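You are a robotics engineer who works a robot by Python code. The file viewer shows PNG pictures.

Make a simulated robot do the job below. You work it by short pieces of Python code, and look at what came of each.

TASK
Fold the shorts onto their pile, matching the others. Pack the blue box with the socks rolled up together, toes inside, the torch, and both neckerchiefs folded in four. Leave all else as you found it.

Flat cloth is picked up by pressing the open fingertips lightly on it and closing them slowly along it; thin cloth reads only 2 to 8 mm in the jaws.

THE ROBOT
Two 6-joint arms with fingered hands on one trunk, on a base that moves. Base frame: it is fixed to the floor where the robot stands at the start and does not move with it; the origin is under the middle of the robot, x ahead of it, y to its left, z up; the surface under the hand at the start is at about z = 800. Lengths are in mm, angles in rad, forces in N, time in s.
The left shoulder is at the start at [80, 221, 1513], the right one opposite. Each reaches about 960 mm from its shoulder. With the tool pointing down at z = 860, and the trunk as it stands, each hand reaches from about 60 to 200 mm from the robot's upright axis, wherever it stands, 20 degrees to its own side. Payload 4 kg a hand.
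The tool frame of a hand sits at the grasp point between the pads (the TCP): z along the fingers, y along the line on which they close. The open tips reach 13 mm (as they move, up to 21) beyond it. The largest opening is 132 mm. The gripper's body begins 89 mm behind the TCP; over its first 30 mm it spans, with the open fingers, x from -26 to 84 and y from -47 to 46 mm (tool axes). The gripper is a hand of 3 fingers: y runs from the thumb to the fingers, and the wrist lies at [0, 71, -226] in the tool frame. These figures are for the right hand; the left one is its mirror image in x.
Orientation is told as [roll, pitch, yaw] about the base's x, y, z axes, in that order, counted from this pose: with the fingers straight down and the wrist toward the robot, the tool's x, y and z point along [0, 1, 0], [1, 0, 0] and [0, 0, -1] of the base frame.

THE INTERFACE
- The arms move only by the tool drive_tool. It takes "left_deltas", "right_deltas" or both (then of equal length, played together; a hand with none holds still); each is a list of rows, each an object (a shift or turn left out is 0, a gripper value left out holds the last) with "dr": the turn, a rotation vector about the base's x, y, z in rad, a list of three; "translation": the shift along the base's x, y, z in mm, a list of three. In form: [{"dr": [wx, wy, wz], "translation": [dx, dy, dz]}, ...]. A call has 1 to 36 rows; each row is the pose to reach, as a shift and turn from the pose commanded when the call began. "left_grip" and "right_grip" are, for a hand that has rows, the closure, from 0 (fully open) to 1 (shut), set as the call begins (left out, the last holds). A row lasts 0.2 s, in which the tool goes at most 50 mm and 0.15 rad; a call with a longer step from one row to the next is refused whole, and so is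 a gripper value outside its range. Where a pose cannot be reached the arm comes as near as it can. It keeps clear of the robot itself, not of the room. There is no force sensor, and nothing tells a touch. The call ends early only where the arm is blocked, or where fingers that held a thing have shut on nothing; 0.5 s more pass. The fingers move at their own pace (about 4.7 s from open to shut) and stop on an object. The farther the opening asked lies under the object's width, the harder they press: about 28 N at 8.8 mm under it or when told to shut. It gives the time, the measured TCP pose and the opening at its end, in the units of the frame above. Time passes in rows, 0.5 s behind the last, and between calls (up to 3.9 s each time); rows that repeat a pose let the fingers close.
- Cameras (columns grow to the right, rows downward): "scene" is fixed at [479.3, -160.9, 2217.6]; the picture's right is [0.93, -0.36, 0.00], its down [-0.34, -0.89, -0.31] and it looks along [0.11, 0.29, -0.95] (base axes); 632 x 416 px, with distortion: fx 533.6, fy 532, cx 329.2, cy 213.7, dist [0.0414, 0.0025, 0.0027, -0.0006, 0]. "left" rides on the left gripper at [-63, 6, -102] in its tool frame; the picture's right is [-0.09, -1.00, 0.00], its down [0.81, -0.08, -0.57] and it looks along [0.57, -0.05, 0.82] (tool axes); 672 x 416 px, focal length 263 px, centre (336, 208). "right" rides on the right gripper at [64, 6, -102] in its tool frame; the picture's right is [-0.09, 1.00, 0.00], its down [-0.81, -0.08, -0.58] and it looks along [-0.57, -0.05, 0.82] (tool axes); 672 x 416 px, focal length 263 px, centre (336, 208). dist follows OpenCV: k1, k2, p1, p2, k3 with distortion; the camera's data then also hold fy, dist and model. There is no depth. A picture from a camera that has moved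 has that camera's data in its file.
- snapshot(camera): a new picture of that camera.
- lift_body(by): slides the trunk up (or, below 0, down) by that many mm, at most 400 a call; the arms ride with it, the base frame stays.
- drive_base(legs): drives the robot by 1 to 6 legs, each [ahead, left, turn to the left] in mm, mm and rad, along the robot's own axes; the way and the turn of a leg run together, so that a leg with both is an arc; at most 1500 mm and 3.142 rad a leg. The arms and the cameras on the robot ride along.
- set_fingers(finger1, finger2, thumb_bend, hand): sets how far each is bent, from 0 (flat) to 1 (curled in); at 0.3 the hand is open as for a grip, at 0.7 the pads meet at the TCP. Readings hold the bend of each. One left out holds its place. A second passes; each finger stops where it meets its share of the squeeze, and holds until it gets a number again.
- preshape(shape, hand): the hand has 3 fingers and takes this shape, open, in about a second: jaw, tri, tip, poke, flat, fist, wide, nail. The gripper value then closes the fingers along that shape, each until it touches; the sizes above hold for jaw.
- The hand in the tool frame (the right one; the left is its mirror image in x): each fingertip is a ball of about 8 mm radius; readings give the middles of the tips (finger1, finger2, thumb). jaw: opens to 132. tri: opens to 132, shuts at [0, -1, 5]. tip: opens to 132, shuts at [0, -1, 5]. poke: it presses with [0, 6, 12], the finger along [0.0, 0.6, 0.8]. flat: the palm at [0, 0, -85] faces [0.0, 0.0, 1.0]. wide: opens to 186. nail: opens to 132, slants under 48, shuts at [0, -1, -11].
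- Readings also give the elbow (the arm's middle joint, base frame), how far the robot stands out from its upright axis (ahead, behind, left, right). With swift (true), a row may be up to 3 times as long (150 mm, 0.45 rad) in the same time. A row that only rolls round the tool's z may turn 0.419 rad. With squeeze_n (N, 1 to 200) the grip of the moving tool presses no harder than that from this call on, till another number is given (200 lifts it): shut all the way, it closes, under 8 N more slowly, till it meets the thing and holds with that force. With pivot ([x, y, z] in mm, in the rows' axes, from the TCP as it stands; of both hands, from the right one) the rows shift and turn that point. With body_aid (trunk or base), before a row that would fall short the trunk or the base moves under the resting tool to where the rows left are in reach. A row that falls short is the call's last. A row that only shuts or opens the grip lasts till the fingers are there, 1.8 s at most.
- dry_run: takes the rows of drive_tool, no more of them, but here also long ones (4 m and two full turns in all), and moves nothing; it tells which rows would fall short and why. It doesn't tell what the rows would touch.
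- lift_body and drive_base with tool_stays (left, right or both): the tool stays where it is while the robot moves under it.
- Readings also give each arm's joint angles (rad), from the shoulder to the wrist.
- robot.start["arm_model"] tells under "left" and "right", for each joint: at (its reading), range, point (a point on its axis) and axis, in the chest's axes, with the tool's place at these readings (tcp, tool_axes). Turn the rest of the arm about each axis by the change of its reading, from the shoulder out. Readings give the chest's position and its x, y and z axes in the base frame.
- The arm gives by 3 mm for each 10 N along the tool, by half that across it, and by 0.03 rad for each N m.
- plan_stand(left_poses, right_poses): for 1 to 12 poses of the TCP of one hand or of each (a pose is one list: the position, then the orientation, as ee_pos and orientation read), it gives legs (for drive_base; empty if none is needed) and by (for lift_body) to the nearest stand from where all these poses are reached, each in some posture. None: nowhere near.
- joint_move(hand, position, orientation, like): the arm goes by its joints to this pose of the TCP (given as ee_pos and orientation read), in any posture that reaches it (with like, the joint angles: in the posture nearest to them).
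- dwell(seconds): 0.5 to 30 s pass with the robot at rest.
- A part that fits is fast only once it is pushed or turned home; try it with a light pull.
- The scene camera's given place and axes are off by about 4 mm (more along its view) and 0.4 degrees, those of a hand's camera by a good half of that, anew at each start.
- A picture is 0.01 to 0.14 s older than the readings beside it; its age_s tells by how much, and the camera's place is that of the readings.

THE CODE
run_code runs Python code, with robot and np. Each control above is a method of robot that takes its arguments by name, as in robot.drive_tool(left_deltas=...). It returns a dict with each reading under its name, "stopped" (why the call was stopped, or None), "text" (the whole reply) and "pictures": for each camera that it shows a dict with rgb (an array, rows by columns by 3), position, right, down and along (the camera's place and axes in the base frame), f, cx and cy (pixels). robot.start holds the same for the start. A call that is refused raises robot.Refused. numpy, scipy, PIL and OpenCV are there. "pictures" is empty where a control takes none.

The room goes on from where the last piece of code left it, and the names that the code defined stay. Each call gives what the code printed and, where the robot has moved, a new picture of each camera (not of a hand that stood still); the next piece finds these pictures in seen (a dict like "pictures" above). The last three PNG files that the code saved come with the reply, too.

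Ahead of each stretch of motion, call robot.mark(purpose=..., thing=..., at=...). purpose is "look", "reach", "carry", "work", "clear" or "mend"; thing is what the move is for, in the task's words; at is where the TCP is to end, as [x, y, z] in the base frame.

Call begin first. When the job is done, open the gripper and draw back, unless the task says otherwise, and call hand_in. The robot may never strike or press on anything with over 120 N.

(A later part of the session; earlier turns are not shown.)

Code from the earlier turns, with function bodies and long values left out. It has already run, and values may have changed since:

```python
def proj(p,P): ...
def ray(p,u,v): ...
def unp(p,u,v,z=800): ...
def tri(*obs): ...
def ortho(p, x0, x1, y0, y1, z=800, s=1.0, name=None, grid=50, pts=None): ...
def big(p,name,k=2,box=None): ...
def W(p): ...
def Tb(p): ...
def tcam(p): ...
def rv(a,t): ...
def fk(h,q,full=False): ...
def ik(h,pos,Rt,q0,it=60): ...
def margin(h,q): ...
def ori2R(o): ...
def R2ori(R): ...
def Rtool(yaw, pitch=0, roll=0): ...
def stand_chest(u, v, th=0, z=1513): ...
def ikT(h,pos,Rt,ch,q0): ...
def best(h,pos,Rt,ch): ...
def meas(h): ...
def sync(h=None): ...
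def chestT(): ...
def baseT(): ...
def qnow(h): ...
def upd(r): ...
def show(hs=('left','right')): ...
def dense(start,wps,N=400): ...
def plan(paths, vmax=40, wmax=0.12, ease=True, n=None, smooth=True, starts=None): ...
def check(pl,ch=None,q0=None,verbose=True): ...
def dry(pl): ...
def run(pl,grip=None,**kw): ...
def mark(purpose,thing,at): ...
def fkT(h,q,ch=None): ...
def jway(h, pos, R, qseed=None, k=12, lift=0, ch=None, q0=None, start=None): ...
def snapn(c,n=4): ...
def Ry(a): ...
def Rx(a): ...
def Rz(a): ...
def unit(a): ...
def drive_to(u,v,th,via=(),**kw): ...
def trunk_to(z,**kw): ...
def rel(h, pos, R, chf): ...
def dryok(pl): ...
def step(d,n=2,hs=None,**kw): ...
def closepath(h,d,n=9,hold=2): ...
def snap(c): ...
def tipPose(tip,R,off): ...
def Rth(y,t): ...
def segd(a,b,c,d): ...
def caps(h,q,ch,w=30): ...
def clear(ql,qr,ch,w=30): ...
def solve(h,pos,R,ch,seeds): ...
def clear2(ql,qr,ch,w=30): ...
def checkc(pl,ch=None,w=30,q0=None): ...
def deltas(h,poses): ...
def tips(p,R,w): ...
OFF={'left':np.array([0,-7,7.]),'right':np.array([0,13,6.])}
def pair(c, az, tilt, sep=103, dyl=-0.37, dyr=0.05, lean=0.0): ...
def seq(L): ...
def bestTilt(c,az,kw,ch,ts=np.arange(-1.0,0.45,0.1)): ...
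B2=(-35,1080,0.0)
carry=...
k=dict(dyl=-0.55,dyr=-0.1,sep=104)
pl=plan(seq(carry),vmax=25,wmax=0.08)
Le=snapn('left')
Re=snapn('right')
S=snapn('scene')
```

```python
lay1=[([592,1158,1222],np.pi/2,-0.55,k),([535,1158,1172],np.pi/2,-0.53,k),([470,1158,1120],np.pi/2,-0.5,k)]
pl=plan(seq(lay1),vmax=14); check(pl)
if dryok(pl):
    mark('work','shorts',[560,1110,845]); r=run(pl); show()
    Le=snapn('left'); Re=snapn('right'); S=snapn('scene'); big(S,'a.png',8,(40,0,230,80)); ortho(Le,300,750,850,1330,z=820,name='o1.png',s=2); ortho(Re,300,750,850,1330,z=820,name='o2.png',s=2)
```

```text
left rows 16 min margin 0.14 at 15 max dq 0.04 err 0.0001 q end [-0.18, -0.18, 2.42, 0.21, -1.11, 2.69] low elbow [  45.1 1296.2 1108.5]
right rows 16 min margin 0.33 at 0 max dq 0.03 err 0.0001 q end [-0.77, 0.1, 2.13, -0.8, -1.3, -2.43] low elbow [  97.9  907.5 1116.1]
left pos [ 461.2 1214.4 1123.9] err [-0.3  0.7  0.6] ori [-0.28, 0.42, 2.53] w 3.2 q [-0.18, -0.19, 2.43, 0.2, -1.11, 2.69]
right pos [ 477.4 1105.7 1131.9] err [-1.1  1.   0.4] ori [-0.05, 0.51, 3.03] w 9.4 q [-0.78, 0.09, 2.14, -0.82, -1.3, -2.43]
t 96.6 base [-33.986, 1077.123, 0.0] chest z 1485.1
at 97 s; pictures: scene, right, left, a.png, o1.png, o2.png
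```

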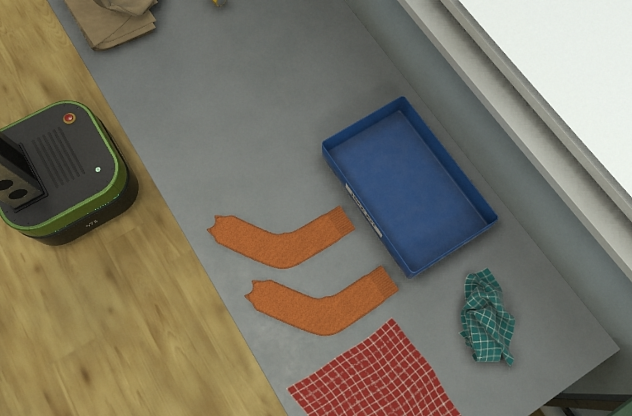

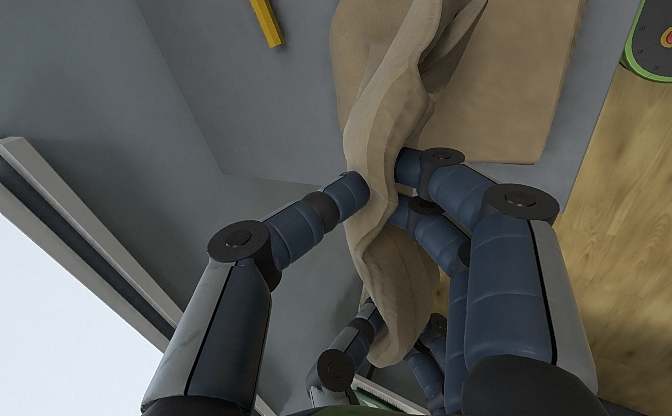

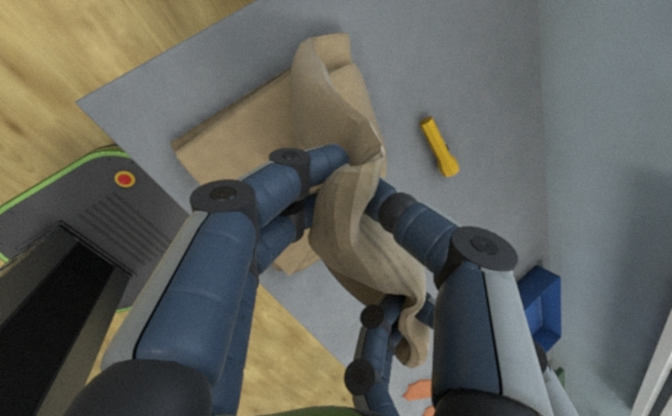

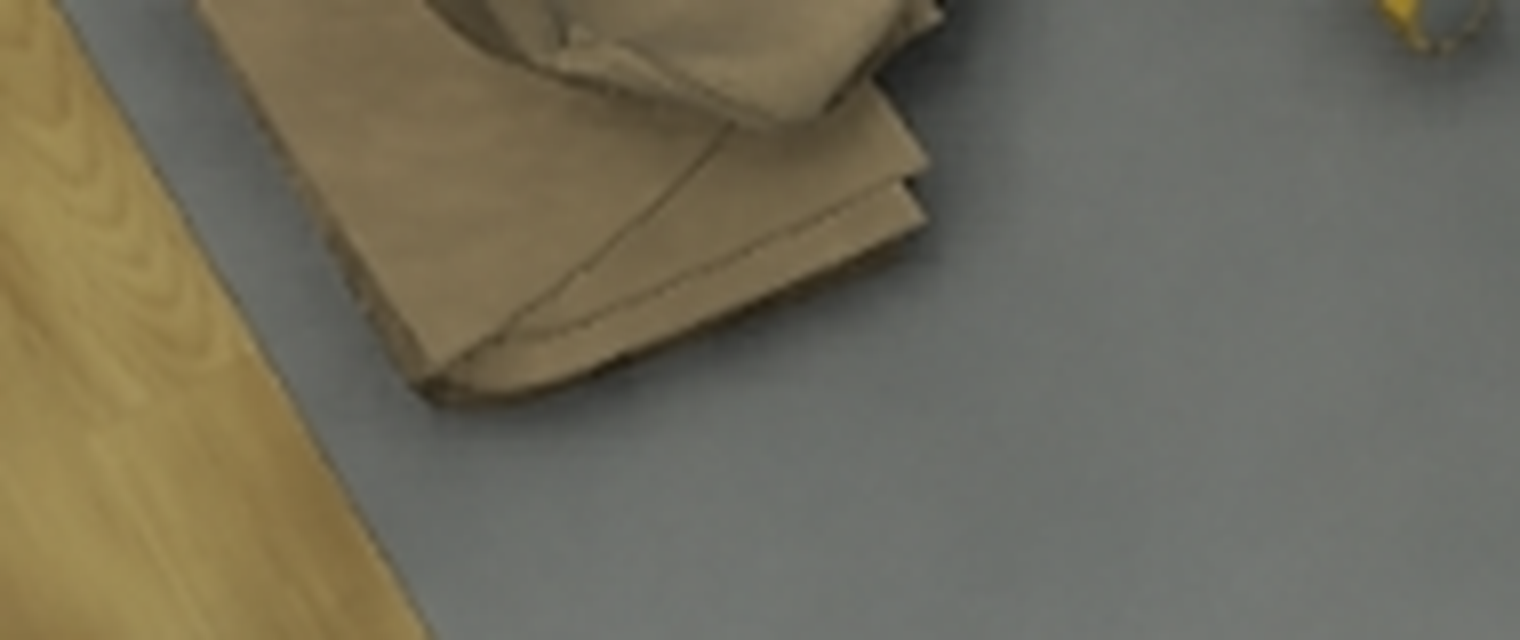

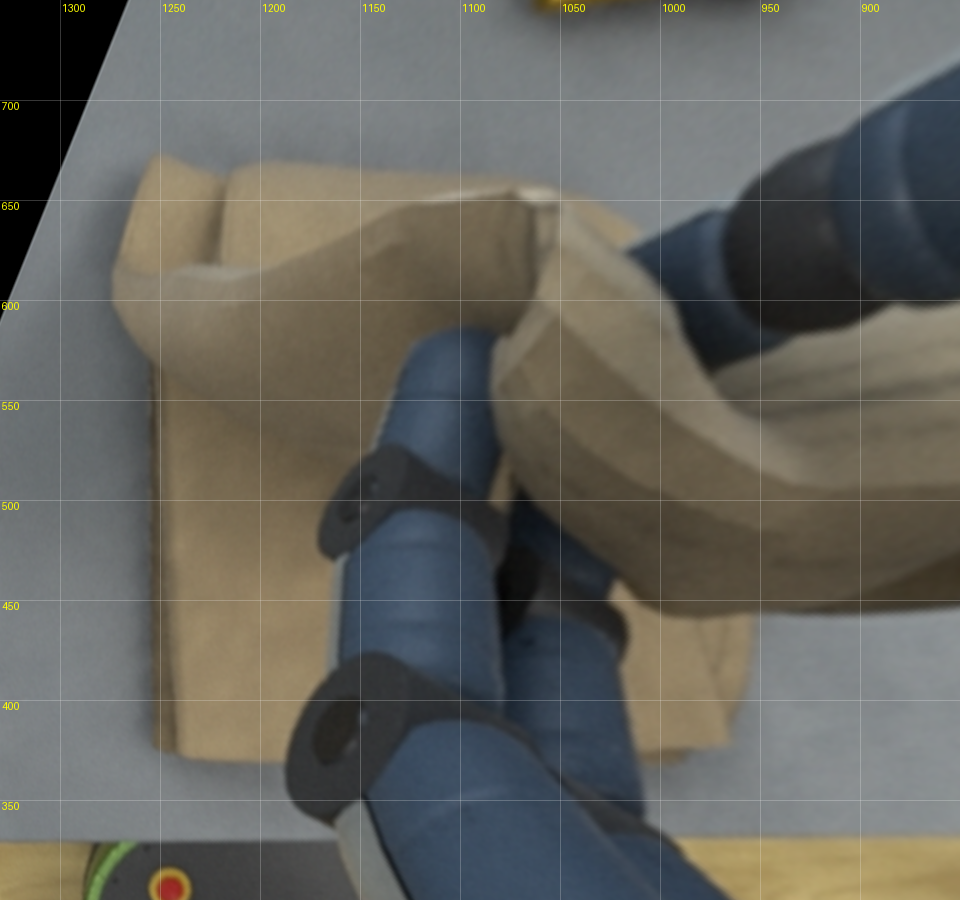

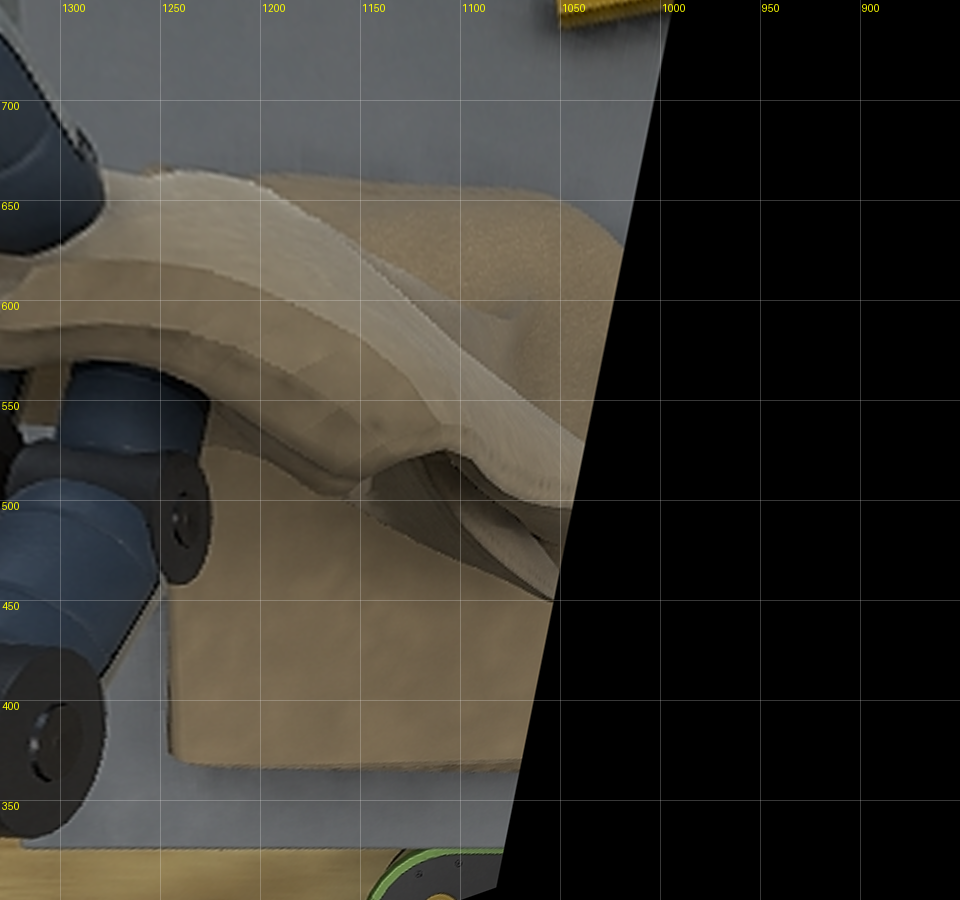

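```python
k2=dict(dyl=-0.55,dyr=-0.1,sep=104)
pl=plan(seq([([395,1160,1122],np.pi/2,-0.42,k2)]),vmax=12); check(pl)
if dryok(pl):
    r=run(pl); show()
    Le=snapn('left'); Re=snapn('right'); S=snapn('scene'); big(S,'a.png',8,(40,0,230,80)); ortho(Le,300,750,850,1330,z=820,name='o1.png',s=2); ortho(Re,300,750,850,1330,z=820,name='o2.png',s=2)
```

```text
left rows 8 min margin -0.02 at 7 max dq 0.03 err 0.0001 q end [-0.22, -0.32, 2.59, 0.16, -1.2, 2.76] low elbow [  10.2 1302.9 1109.7]
right rows 8 min margin 0.30 at 7 max dq 0.03 err 0.0002 q end [-0.89, 0.03, 2.26, -0.84, -1.48, -2.43] low elbow [  72.4  894.  1111.9]
left hand would fall short: row 6, 7, 8 (row 6: joint 3 at its end (1 is at the shoulder); short by 5.0 mm and 0.0 rad; the last pose is in reach with the trunk moved by 50.0 mm; with body_aid the robot looks for a place from which the rows are in reach)
left fingertips at the last pose, as now bent (base frame): [[140.0, 1280.0, 1123.0], [131.0, 1258.0, 1118.0], [151.0, 1262.0, 1129.0]]
right fingertips at the last pose, as now bent (base frame): [[155.0, 1150.0, 1120.0], [156.0, 1174.0, 1120.0], [170.0, 1163.0, 1131.0]]
at 97 s; pictures: scene
```

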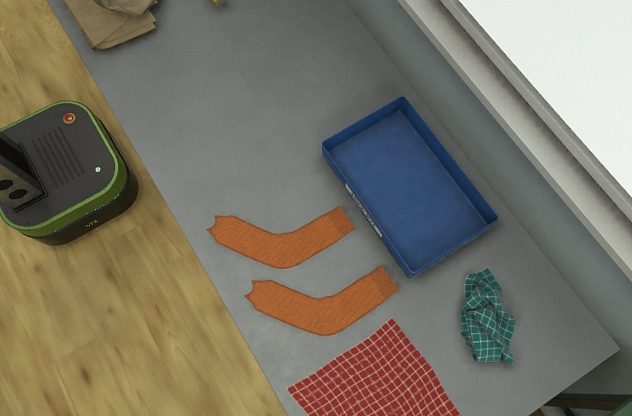

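```python
pl=plan(seq([([395,1160,1116],np.pi/2,-0.75,k2)]),vmax=12,wmax=0.05); check(pl); checkc(pl,w=10)
if dryok(pl):
    r=run(pl); show()
    Le=snapn('left'); Re=snapn('right'); S=snapn('scene'); big(S,'a.png',8,(40,0,230,80)); ortho(Le,300,750,850,1330,z=820,name='o1.png',s=2); ortho(Re,300,750,850,1330,z=820,name='o2.png',s=2)
```

```text
left rows 9 min margin 0.03 at 8 max dq 0.08 err 0.0002 q end [-0.3, -0.6, 2.53, 0.1, -0.56, 2.67] low elbow [   5.3 1303.8 1110.2]
right rows 9 min margin 0.33 at 8 max dq 0.06 err 0.0001 q end [-1.03, -0.14, 2.23, -1.21, -1.24, -2.12] low elbow [  40.5  853.9 1108.6]
clear (15, 'wrist', 'wrist', 0)
left pos [ 384.8 1216.2 1118. ] err [-1.1  0.5  0.9] ori [-0.46, 0.62, 2.44] w 3.4 q [-0.3, -0.61, 2.54, 0.09, -0.55, 2.69]
right pos [ 398.9 1107.8 1129.9] err [-1.4  1.1  0.7] ori [-0.09, 0.74, 3.01] w 9.2 q [-1.05, -0.14, 2.24, -1.22, -1.25, -2.12]
t 98.9 base [-33.986, 1077.123, 0.0] chest z 1485.1
at 99 s; pictures: scene, right, left, a.png, o1.png, o2.png
```

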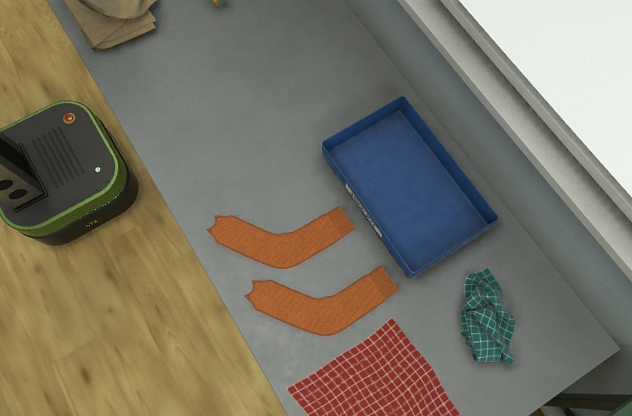

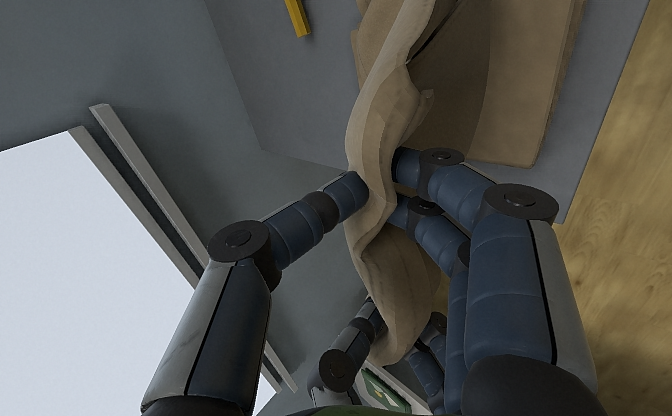

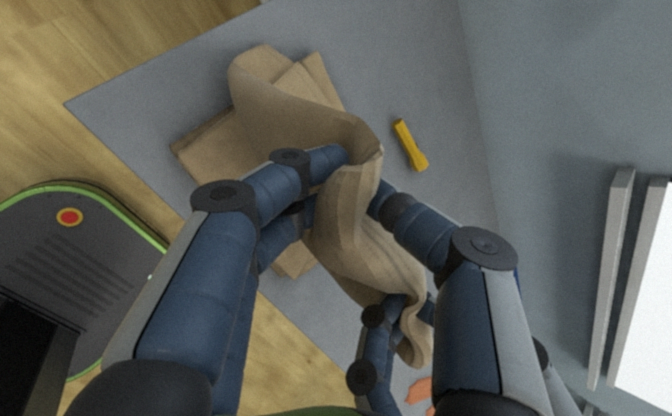

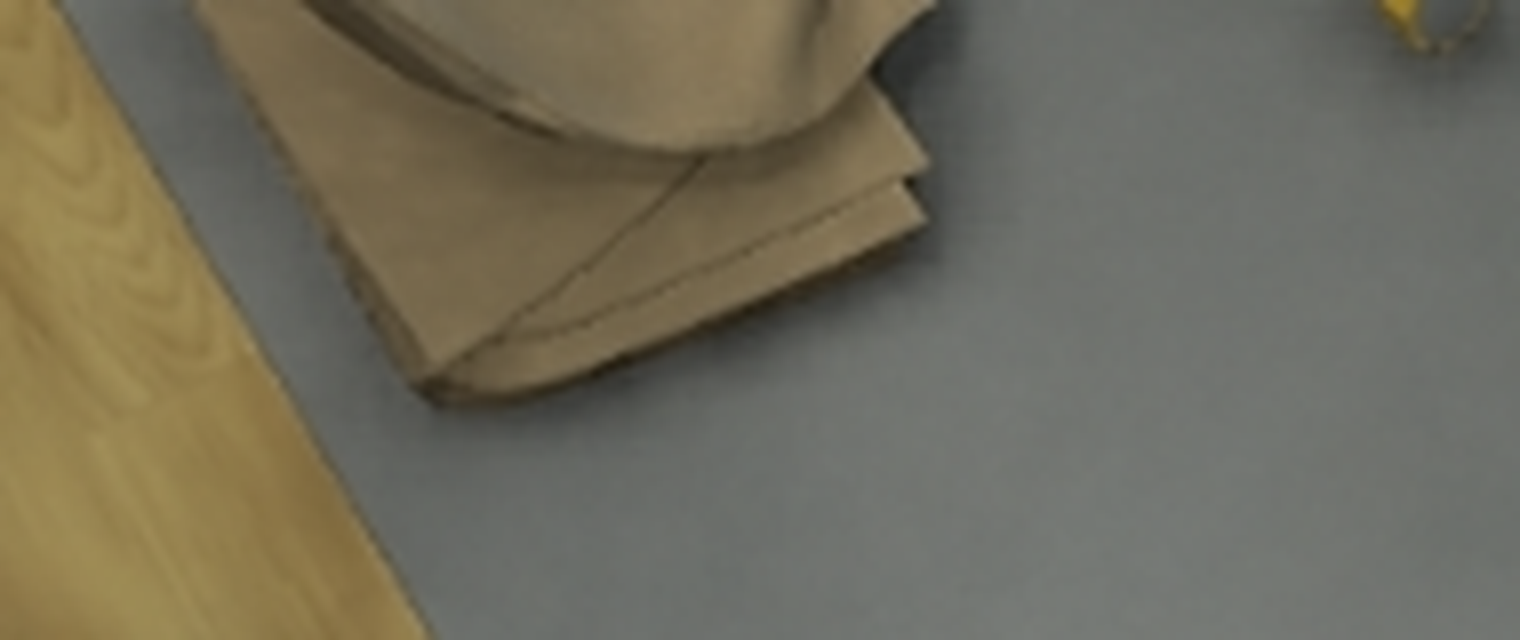

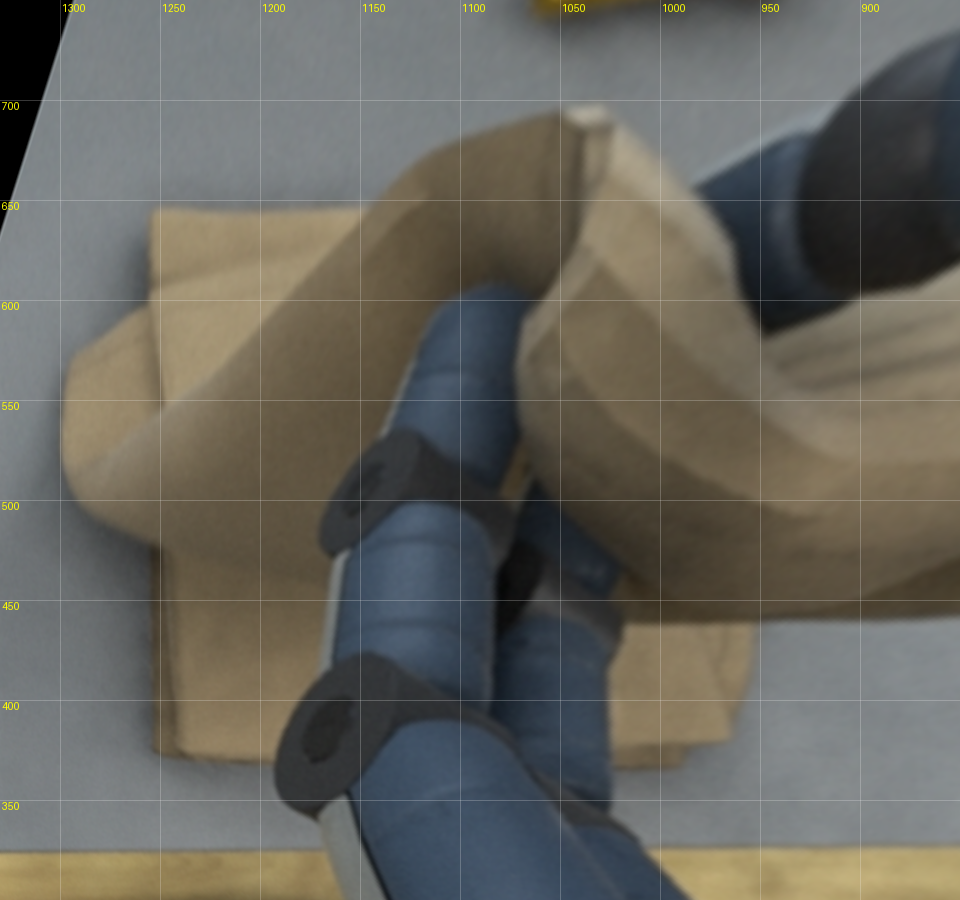

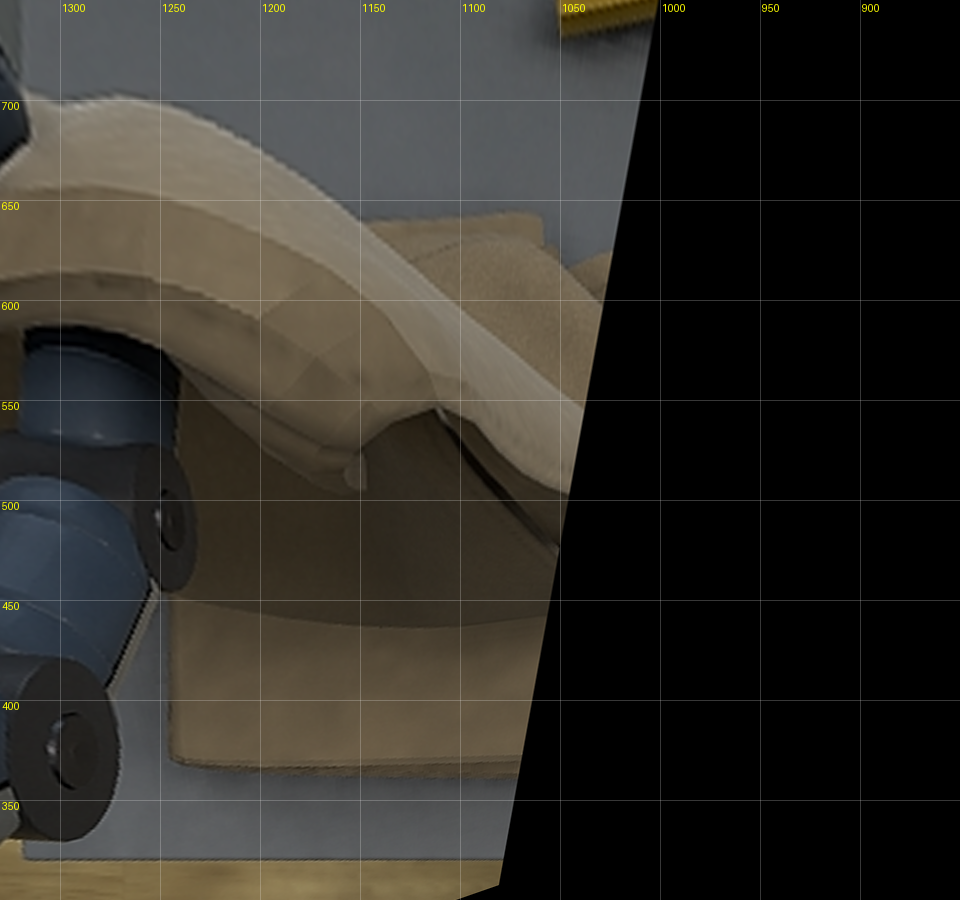

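```python
def pair(c,az,tilt,sep=103,dyl=-0.37,dyr=0.05,lean=0.0,rise=(0,0,0)):
    e=unit(az); out={}
    for h,sg,dy,ln in(('left',1,dyl,0),('right',-1,dyr,-lean)):
        R=Ry(tilt)@Rz(az)@Ry(ln)@Rtool(np.pi/2+dy); out[h]=(np.array(c,float)+sg*e*sep/2-sg*np.array(rise)/2-R@OFF[h],R)
    return out
mark('mend','shorts',[675,1110,1250])
r=trunk_to(1555); snap('scene'); sync()
k3=dict(dyl=-0.5,dyr=-0.1,sep=103,rise=(0,0,20))
pl=plan(seq([([450,1160,1232],np.pi/2,-0.6,k3),([560,1160,1250],np.pi/2,-0.45,k3),([675,1158,1240],np.pi/2,-0.35,k3)]),vmax=22,wmax=0.06); check(pl); checkc(pl,w=10)
if dryok(pl):
    r=run(pl); show()
    Le=snapn('left'); Re=snapn('right'); S=snapn('scene'); big(S,'a.png',8,(60,0,250,80)); big(Re,'o2.png',2)
```

```text
left rows 16 min margin 0.01 at 2 max dq 0.13 err 0.0000 q end [-0.1, 0.47, 1.78, 0.24, -1.26, 2.73] low elbow [  32.3 1298.5 1178.7]
right rows 16 min margin 0.30 at 2 max dq 0.10 err 0.0000 q end [-0.47, 0.66, 1.51, -0.49, -1.24, -2.63] low elbow [  37.   849.7 1178.7]
clear (13, 'wrist', 'wrist', 4)
left hand would fall short: row 3 (row 3: joint 3 at its end (1 is at the shoulder); short by 17.0 mm and 0.035 rad; another posture of the arm reaches the last pose; with body_aid the robot looks for a place from which the rows are in reach)
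left fingertips at the last pose, as now bent (base frame): [[415.0, 1333.0, 1230.0], [408.0, 1310.0, 1227.0], [427.0, 1315.0, 1236.0]]
right fingertips at the last pose, as now bent (base frame): [[433.0, 1204.0, 1250.0], [433.0, 1228.0, 1249.0], [447.0, 1217.0, 1259.0]]
at 101 s; pictures: scene, right, left
```

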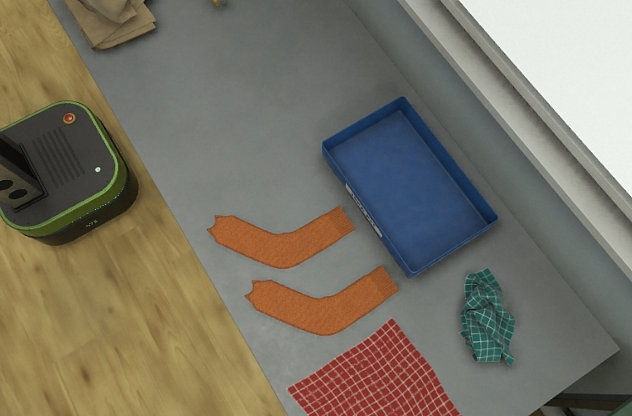

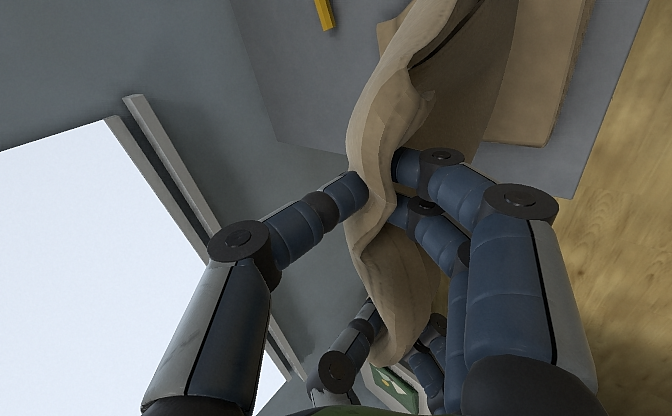

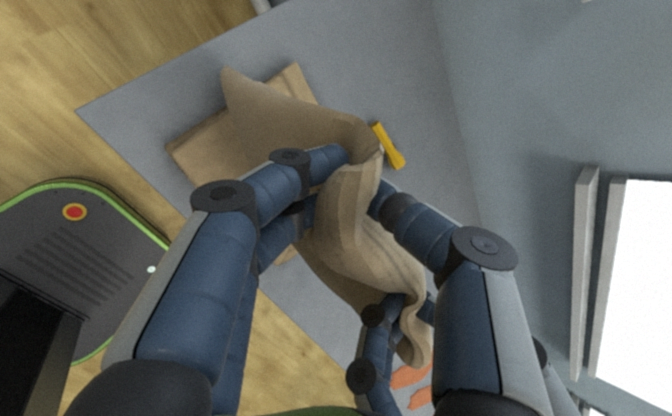

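```python
pl=plan(seq([([480,1160,1222],np.pi/2,-0.65,k3),([570,1160,1252],np.pi/2,-0.48,k3),([675,1158,1240],np.pi/2,-0.35,k3)]),vmax=22,wmax=0.06); check(pl); checkc(pl,w=10)
if dryok(pl):
    r=run(pl); show()
    Le=snapn('left'); Re=snapn('right'); S=snapn('scene'); big(S,'a.png',8,(60,0,250,80)); big(Re,'o2.png',2)
```

```text
left rows 16 min margin 0.04 at 0 max dq 0.09 err 0.0000 q end [-0.1, 0.47, 1.78, 0.24, -1.26, 2.73] low elbow [  45.3 1296.2 1178.7]
right rows 16 min margin 0.33 at 0 max dq 0.09 err 0.0000 q end [-0.47, 0.66, 1.51, -0.49, -1.24, -2.63] low elbow [  36.4  848.8 1178.7]
clear (13, 'wrist', 'wrist', 4)
left pos [ 667.2 1213.2 1235. ] err [0.4 0.4 0.5] ori [-0.18, 0.31, 2.62] w 3.5 q [-0.11, 0.46, 1.82, 0.23, -1.28, 2.73]
right pos [ 685.9 1105.7 1260.3] err [0.8 0.5 0.2] ori [-0.03, 0.35, 3.03] w 9.0 q [-0.48, 0.65, 1.55, -0.51, -1.26, -2.63]
t 105.2 base [-33.986, 1077.123, 0.0] chest z 1554.9
at 105 s; pictures: scene, right, left, a.png, o2.png
```

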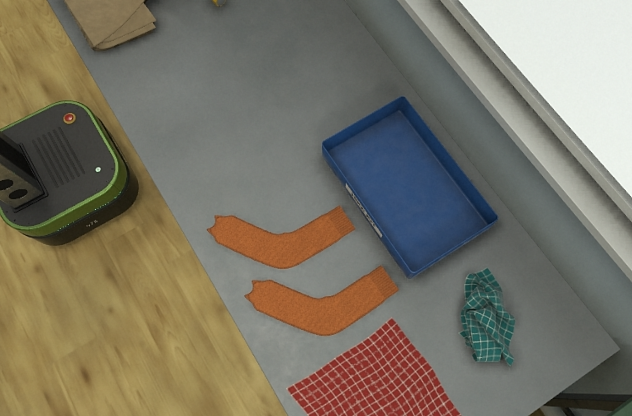

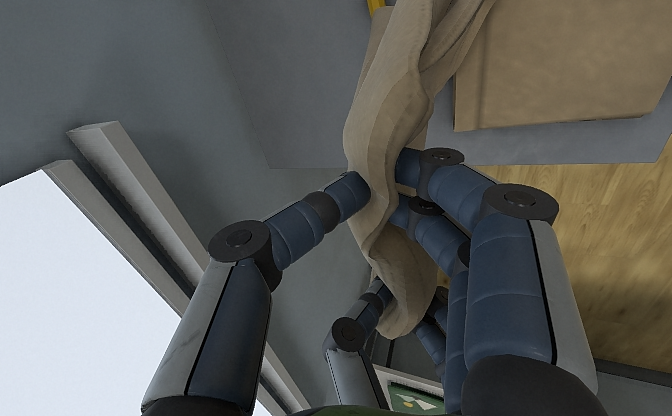

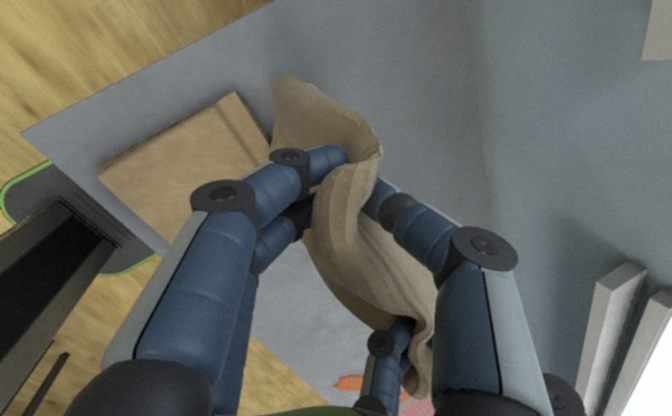

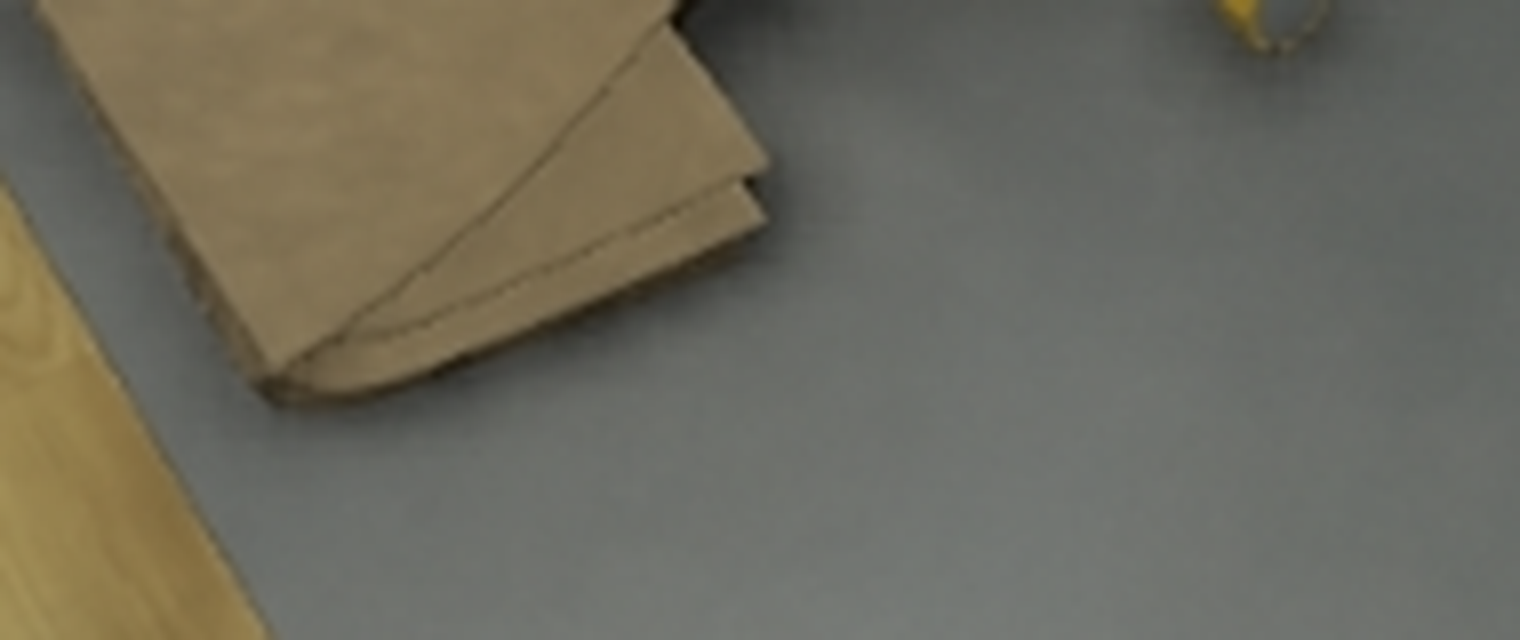

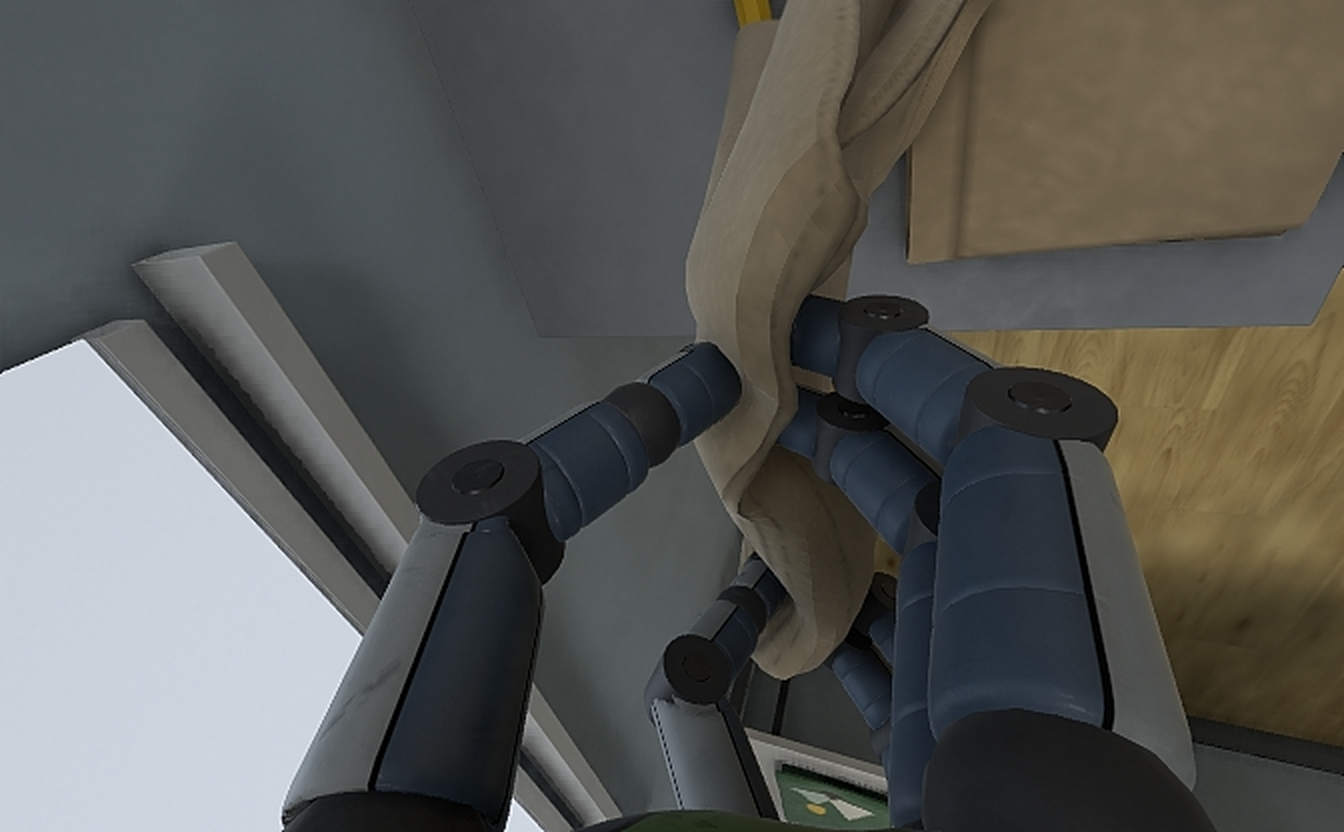

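```python
for z in(820,845,870,950): print(z,unp(Re,370,13,z),unp(Le,283,75,z),unp(Le,275,85,z),unp(Re,493,2,z))
big(Le,'a.png',5,(220,40,440,260)); big(Re,'o2.png',5,(330,0,530,200))
print(Le['position'],Re['position'])
```

```text
820 [ 773.3 1037.9  820. ] [ 726.  1241.3  820. ] [ 705.3 1233.4  820. ] [ 592.8 1060.7  820. ]
845 [ 766.9 1038.2  845. ] [ 722.6 1242.7  845. ] [ 702.9 1235.2  845. ] [ 594.9 1059.9  845. ]
870 [ 760.6 1038.5  870. ] [ 719.2 1244.1  870. ] [ 700.5 1236.9  870. ] [ 597.1 1059.1  870. ]
950 [ 740.2 1039.4  950. ] [ 708.4 1248.6  950. ] [ 692.9 1242.7  950. ] [ 603.9 1056.6  950. ]
[ 655.7 1270.8 1340.3] [ 637.9 1043.8 1351.1]
at 105 s; pictures: a.png, o2.png
```

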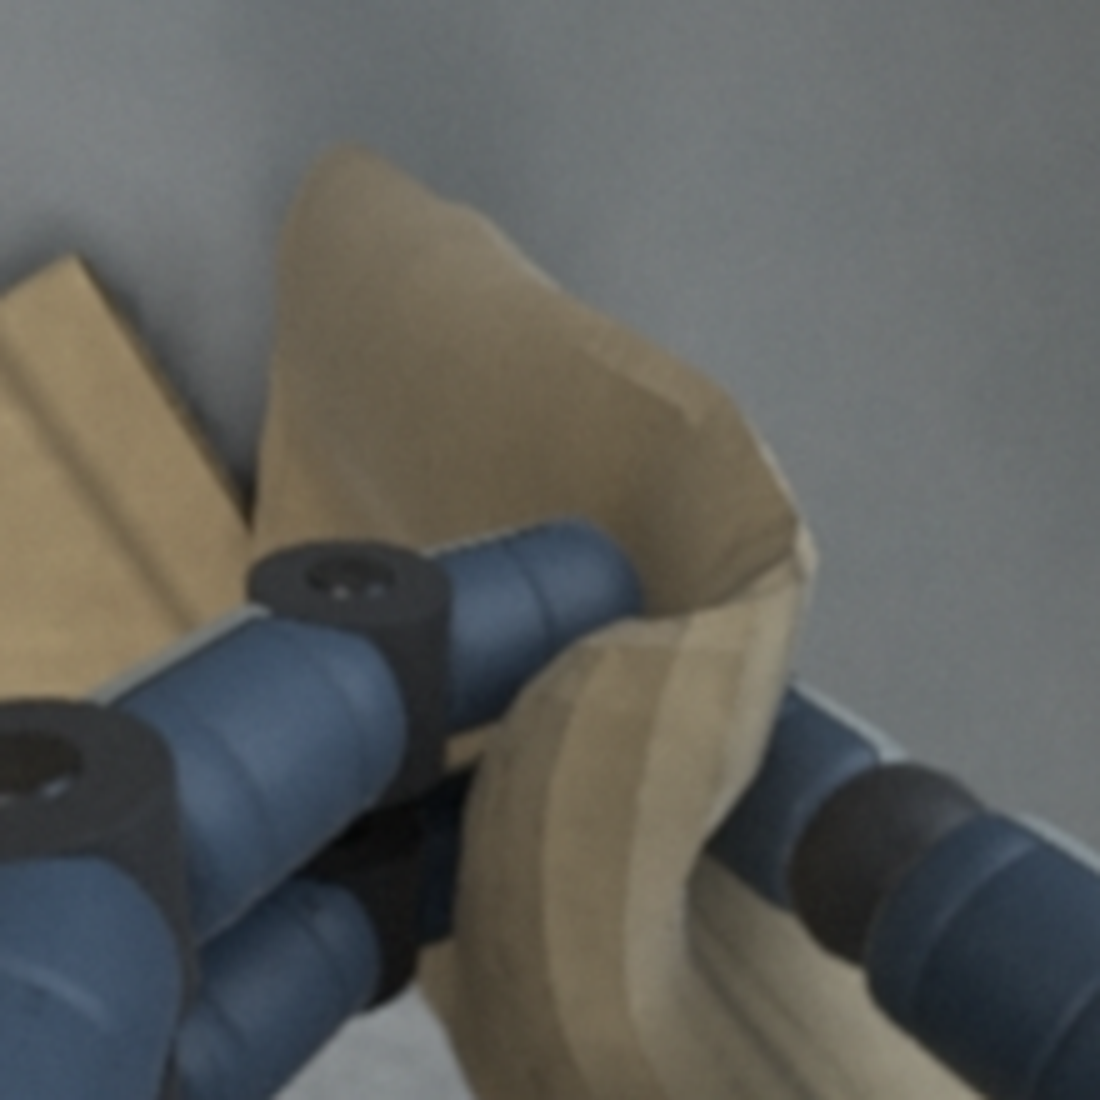

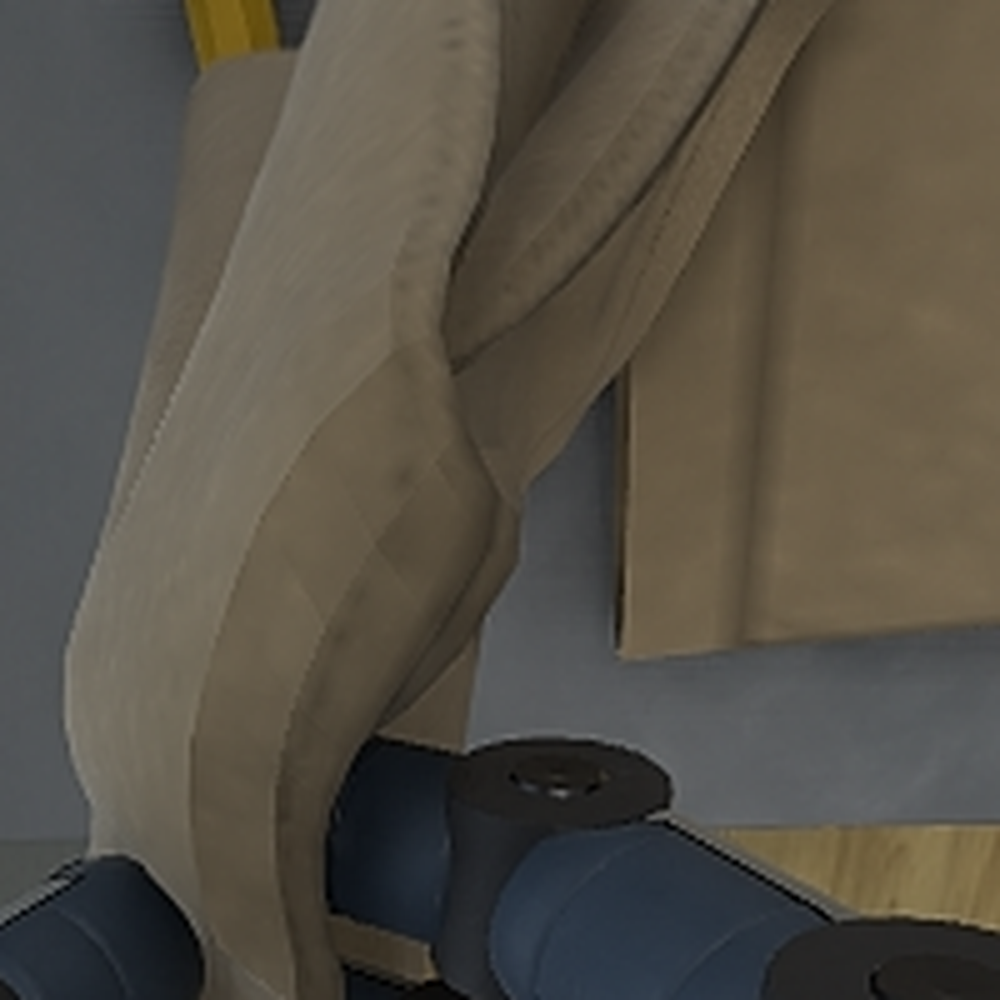

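```python
k4=dict(dyl=-0.42,dyr=-0.1,sep=103,rise=(0,0,20))
pl=plan(seq([([665,1130,1280],np.pi/2,-0.33,k4),([630,1020,1278],np.pi/2,-0.25,k4)]),vmax=16,wmax=0.06); check(pl); checkc(pl,w=10)
if dryok(pl):
    r=run(pl); show()
    Le=snapn('left'); Re=snapn('right'); S=snapn('scene'); big(S,'a.png',8,(60,0,250,80)); big(Re,'o2.png',2); big(Le,'o1.png',2)
```

```text
left rows 13 min margin -0.06 at 12 max dq 0.05 err 0.0001 q end [-0.4, 0.56, 1.8, -0.05, -1.43, 3.06] low elbow [ 246.6 1275.1 1238.4]
right rows 13 min margin 0.10 at 12 max dq 0.03 err 0.0001 q end [-0.24, 0.58, 1.86, -0.26, -1.52, -2.9] low elbow [ 274.   913.3 1262.3]
clear (8, 'wrist', 'wrist', 3)
left hand would fall short: row 11, 12, 13 (row 11: joint 6 at its end (1 is at the shoulder); short by 9.0 mm and 0.017 rad; no clear posture reaches the last pose from here; it does with the base -71.0 mm ahead and -71.0 to the left and the trunk moved by -150.0; with body_aid the robot looks for a place from which the rows are in reach)
left fingertips at the last pose, as now bent (base frame): [[398.0, 1188.0, 1268.0], [391.0, 1165.0, 1266.0], [410.0, 1172.0, 1274.0]]
right fingertips at the last pose, as now bent (base frame): [[416.0, 1060.0, 1289.0], [416.0, 1084.0, 1288.0], [430.0, 1073.0, 1296.0]]
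at 109 s; pictures: scene
```

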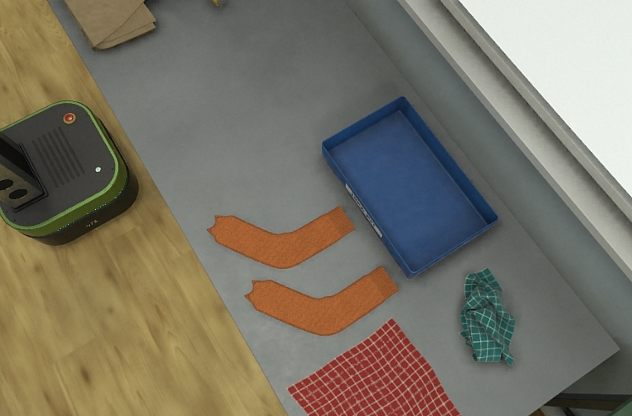

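```python
k4=dict(dyl=-0.6,dyr=-0.1,sep=103,rise=(0,0,20))
pl=plan(seq([([665,1130,1280],np.pi/2,-0.33,k4),([630,1025,1278],np.pi/2,-0.25,k4)]),vmax=16,wmax=0.06); check(pl); checkc(pl,w=10)
if dryok(pl):
    r=run(pl); show()
    Le=snapn('left'); Re=snapn('right'); S=snapn('scene'); big(S,'a.png',8,(60,0,250,80)); big(Re,'o2.png',2); big(Le,'o1.png',2)
```

```text
left rows 12 min margin 0.12 at 11 max dq 0.04 err 0.0001 q end [-0.36, 0.57, 1.8, 0.09, -1.46, 2.88] low elbow [ 247.4 1275.5 1238.9]
right rows 12 min margin 0.11 at 11 max dq 0.04 err 0.0001 q end [-0.25, 0.58, 1.85, -0.27, -1.52, -2.9] low elbow [ 274.1  915.7 1262.9]
clear (14, 'wrist', 'wrist', 0)
left pos [ 623.5 1079.5 1273.5] err [ 0.8 -1.   0.1] ori [-0.15, 0.21, 2.53] w 3.6 q [-0.37, 0.56, 1.82, 0.08, -1.46, 2.89]
right pos [ 641.5  971.2 1297.1] err [ 0.5 -1.   0.1] ori [-0.03, 0.26, 3.03] w 9.0 q [-0.26, 0.57, 1.87, -0.28, -1.52, -2.89]
t 111.9 base [-33.986, 1077.123, 0.0] chest z 1554.9
at 112 s; pictures: scene, right, left, a.png, o2.png, o1.png
```

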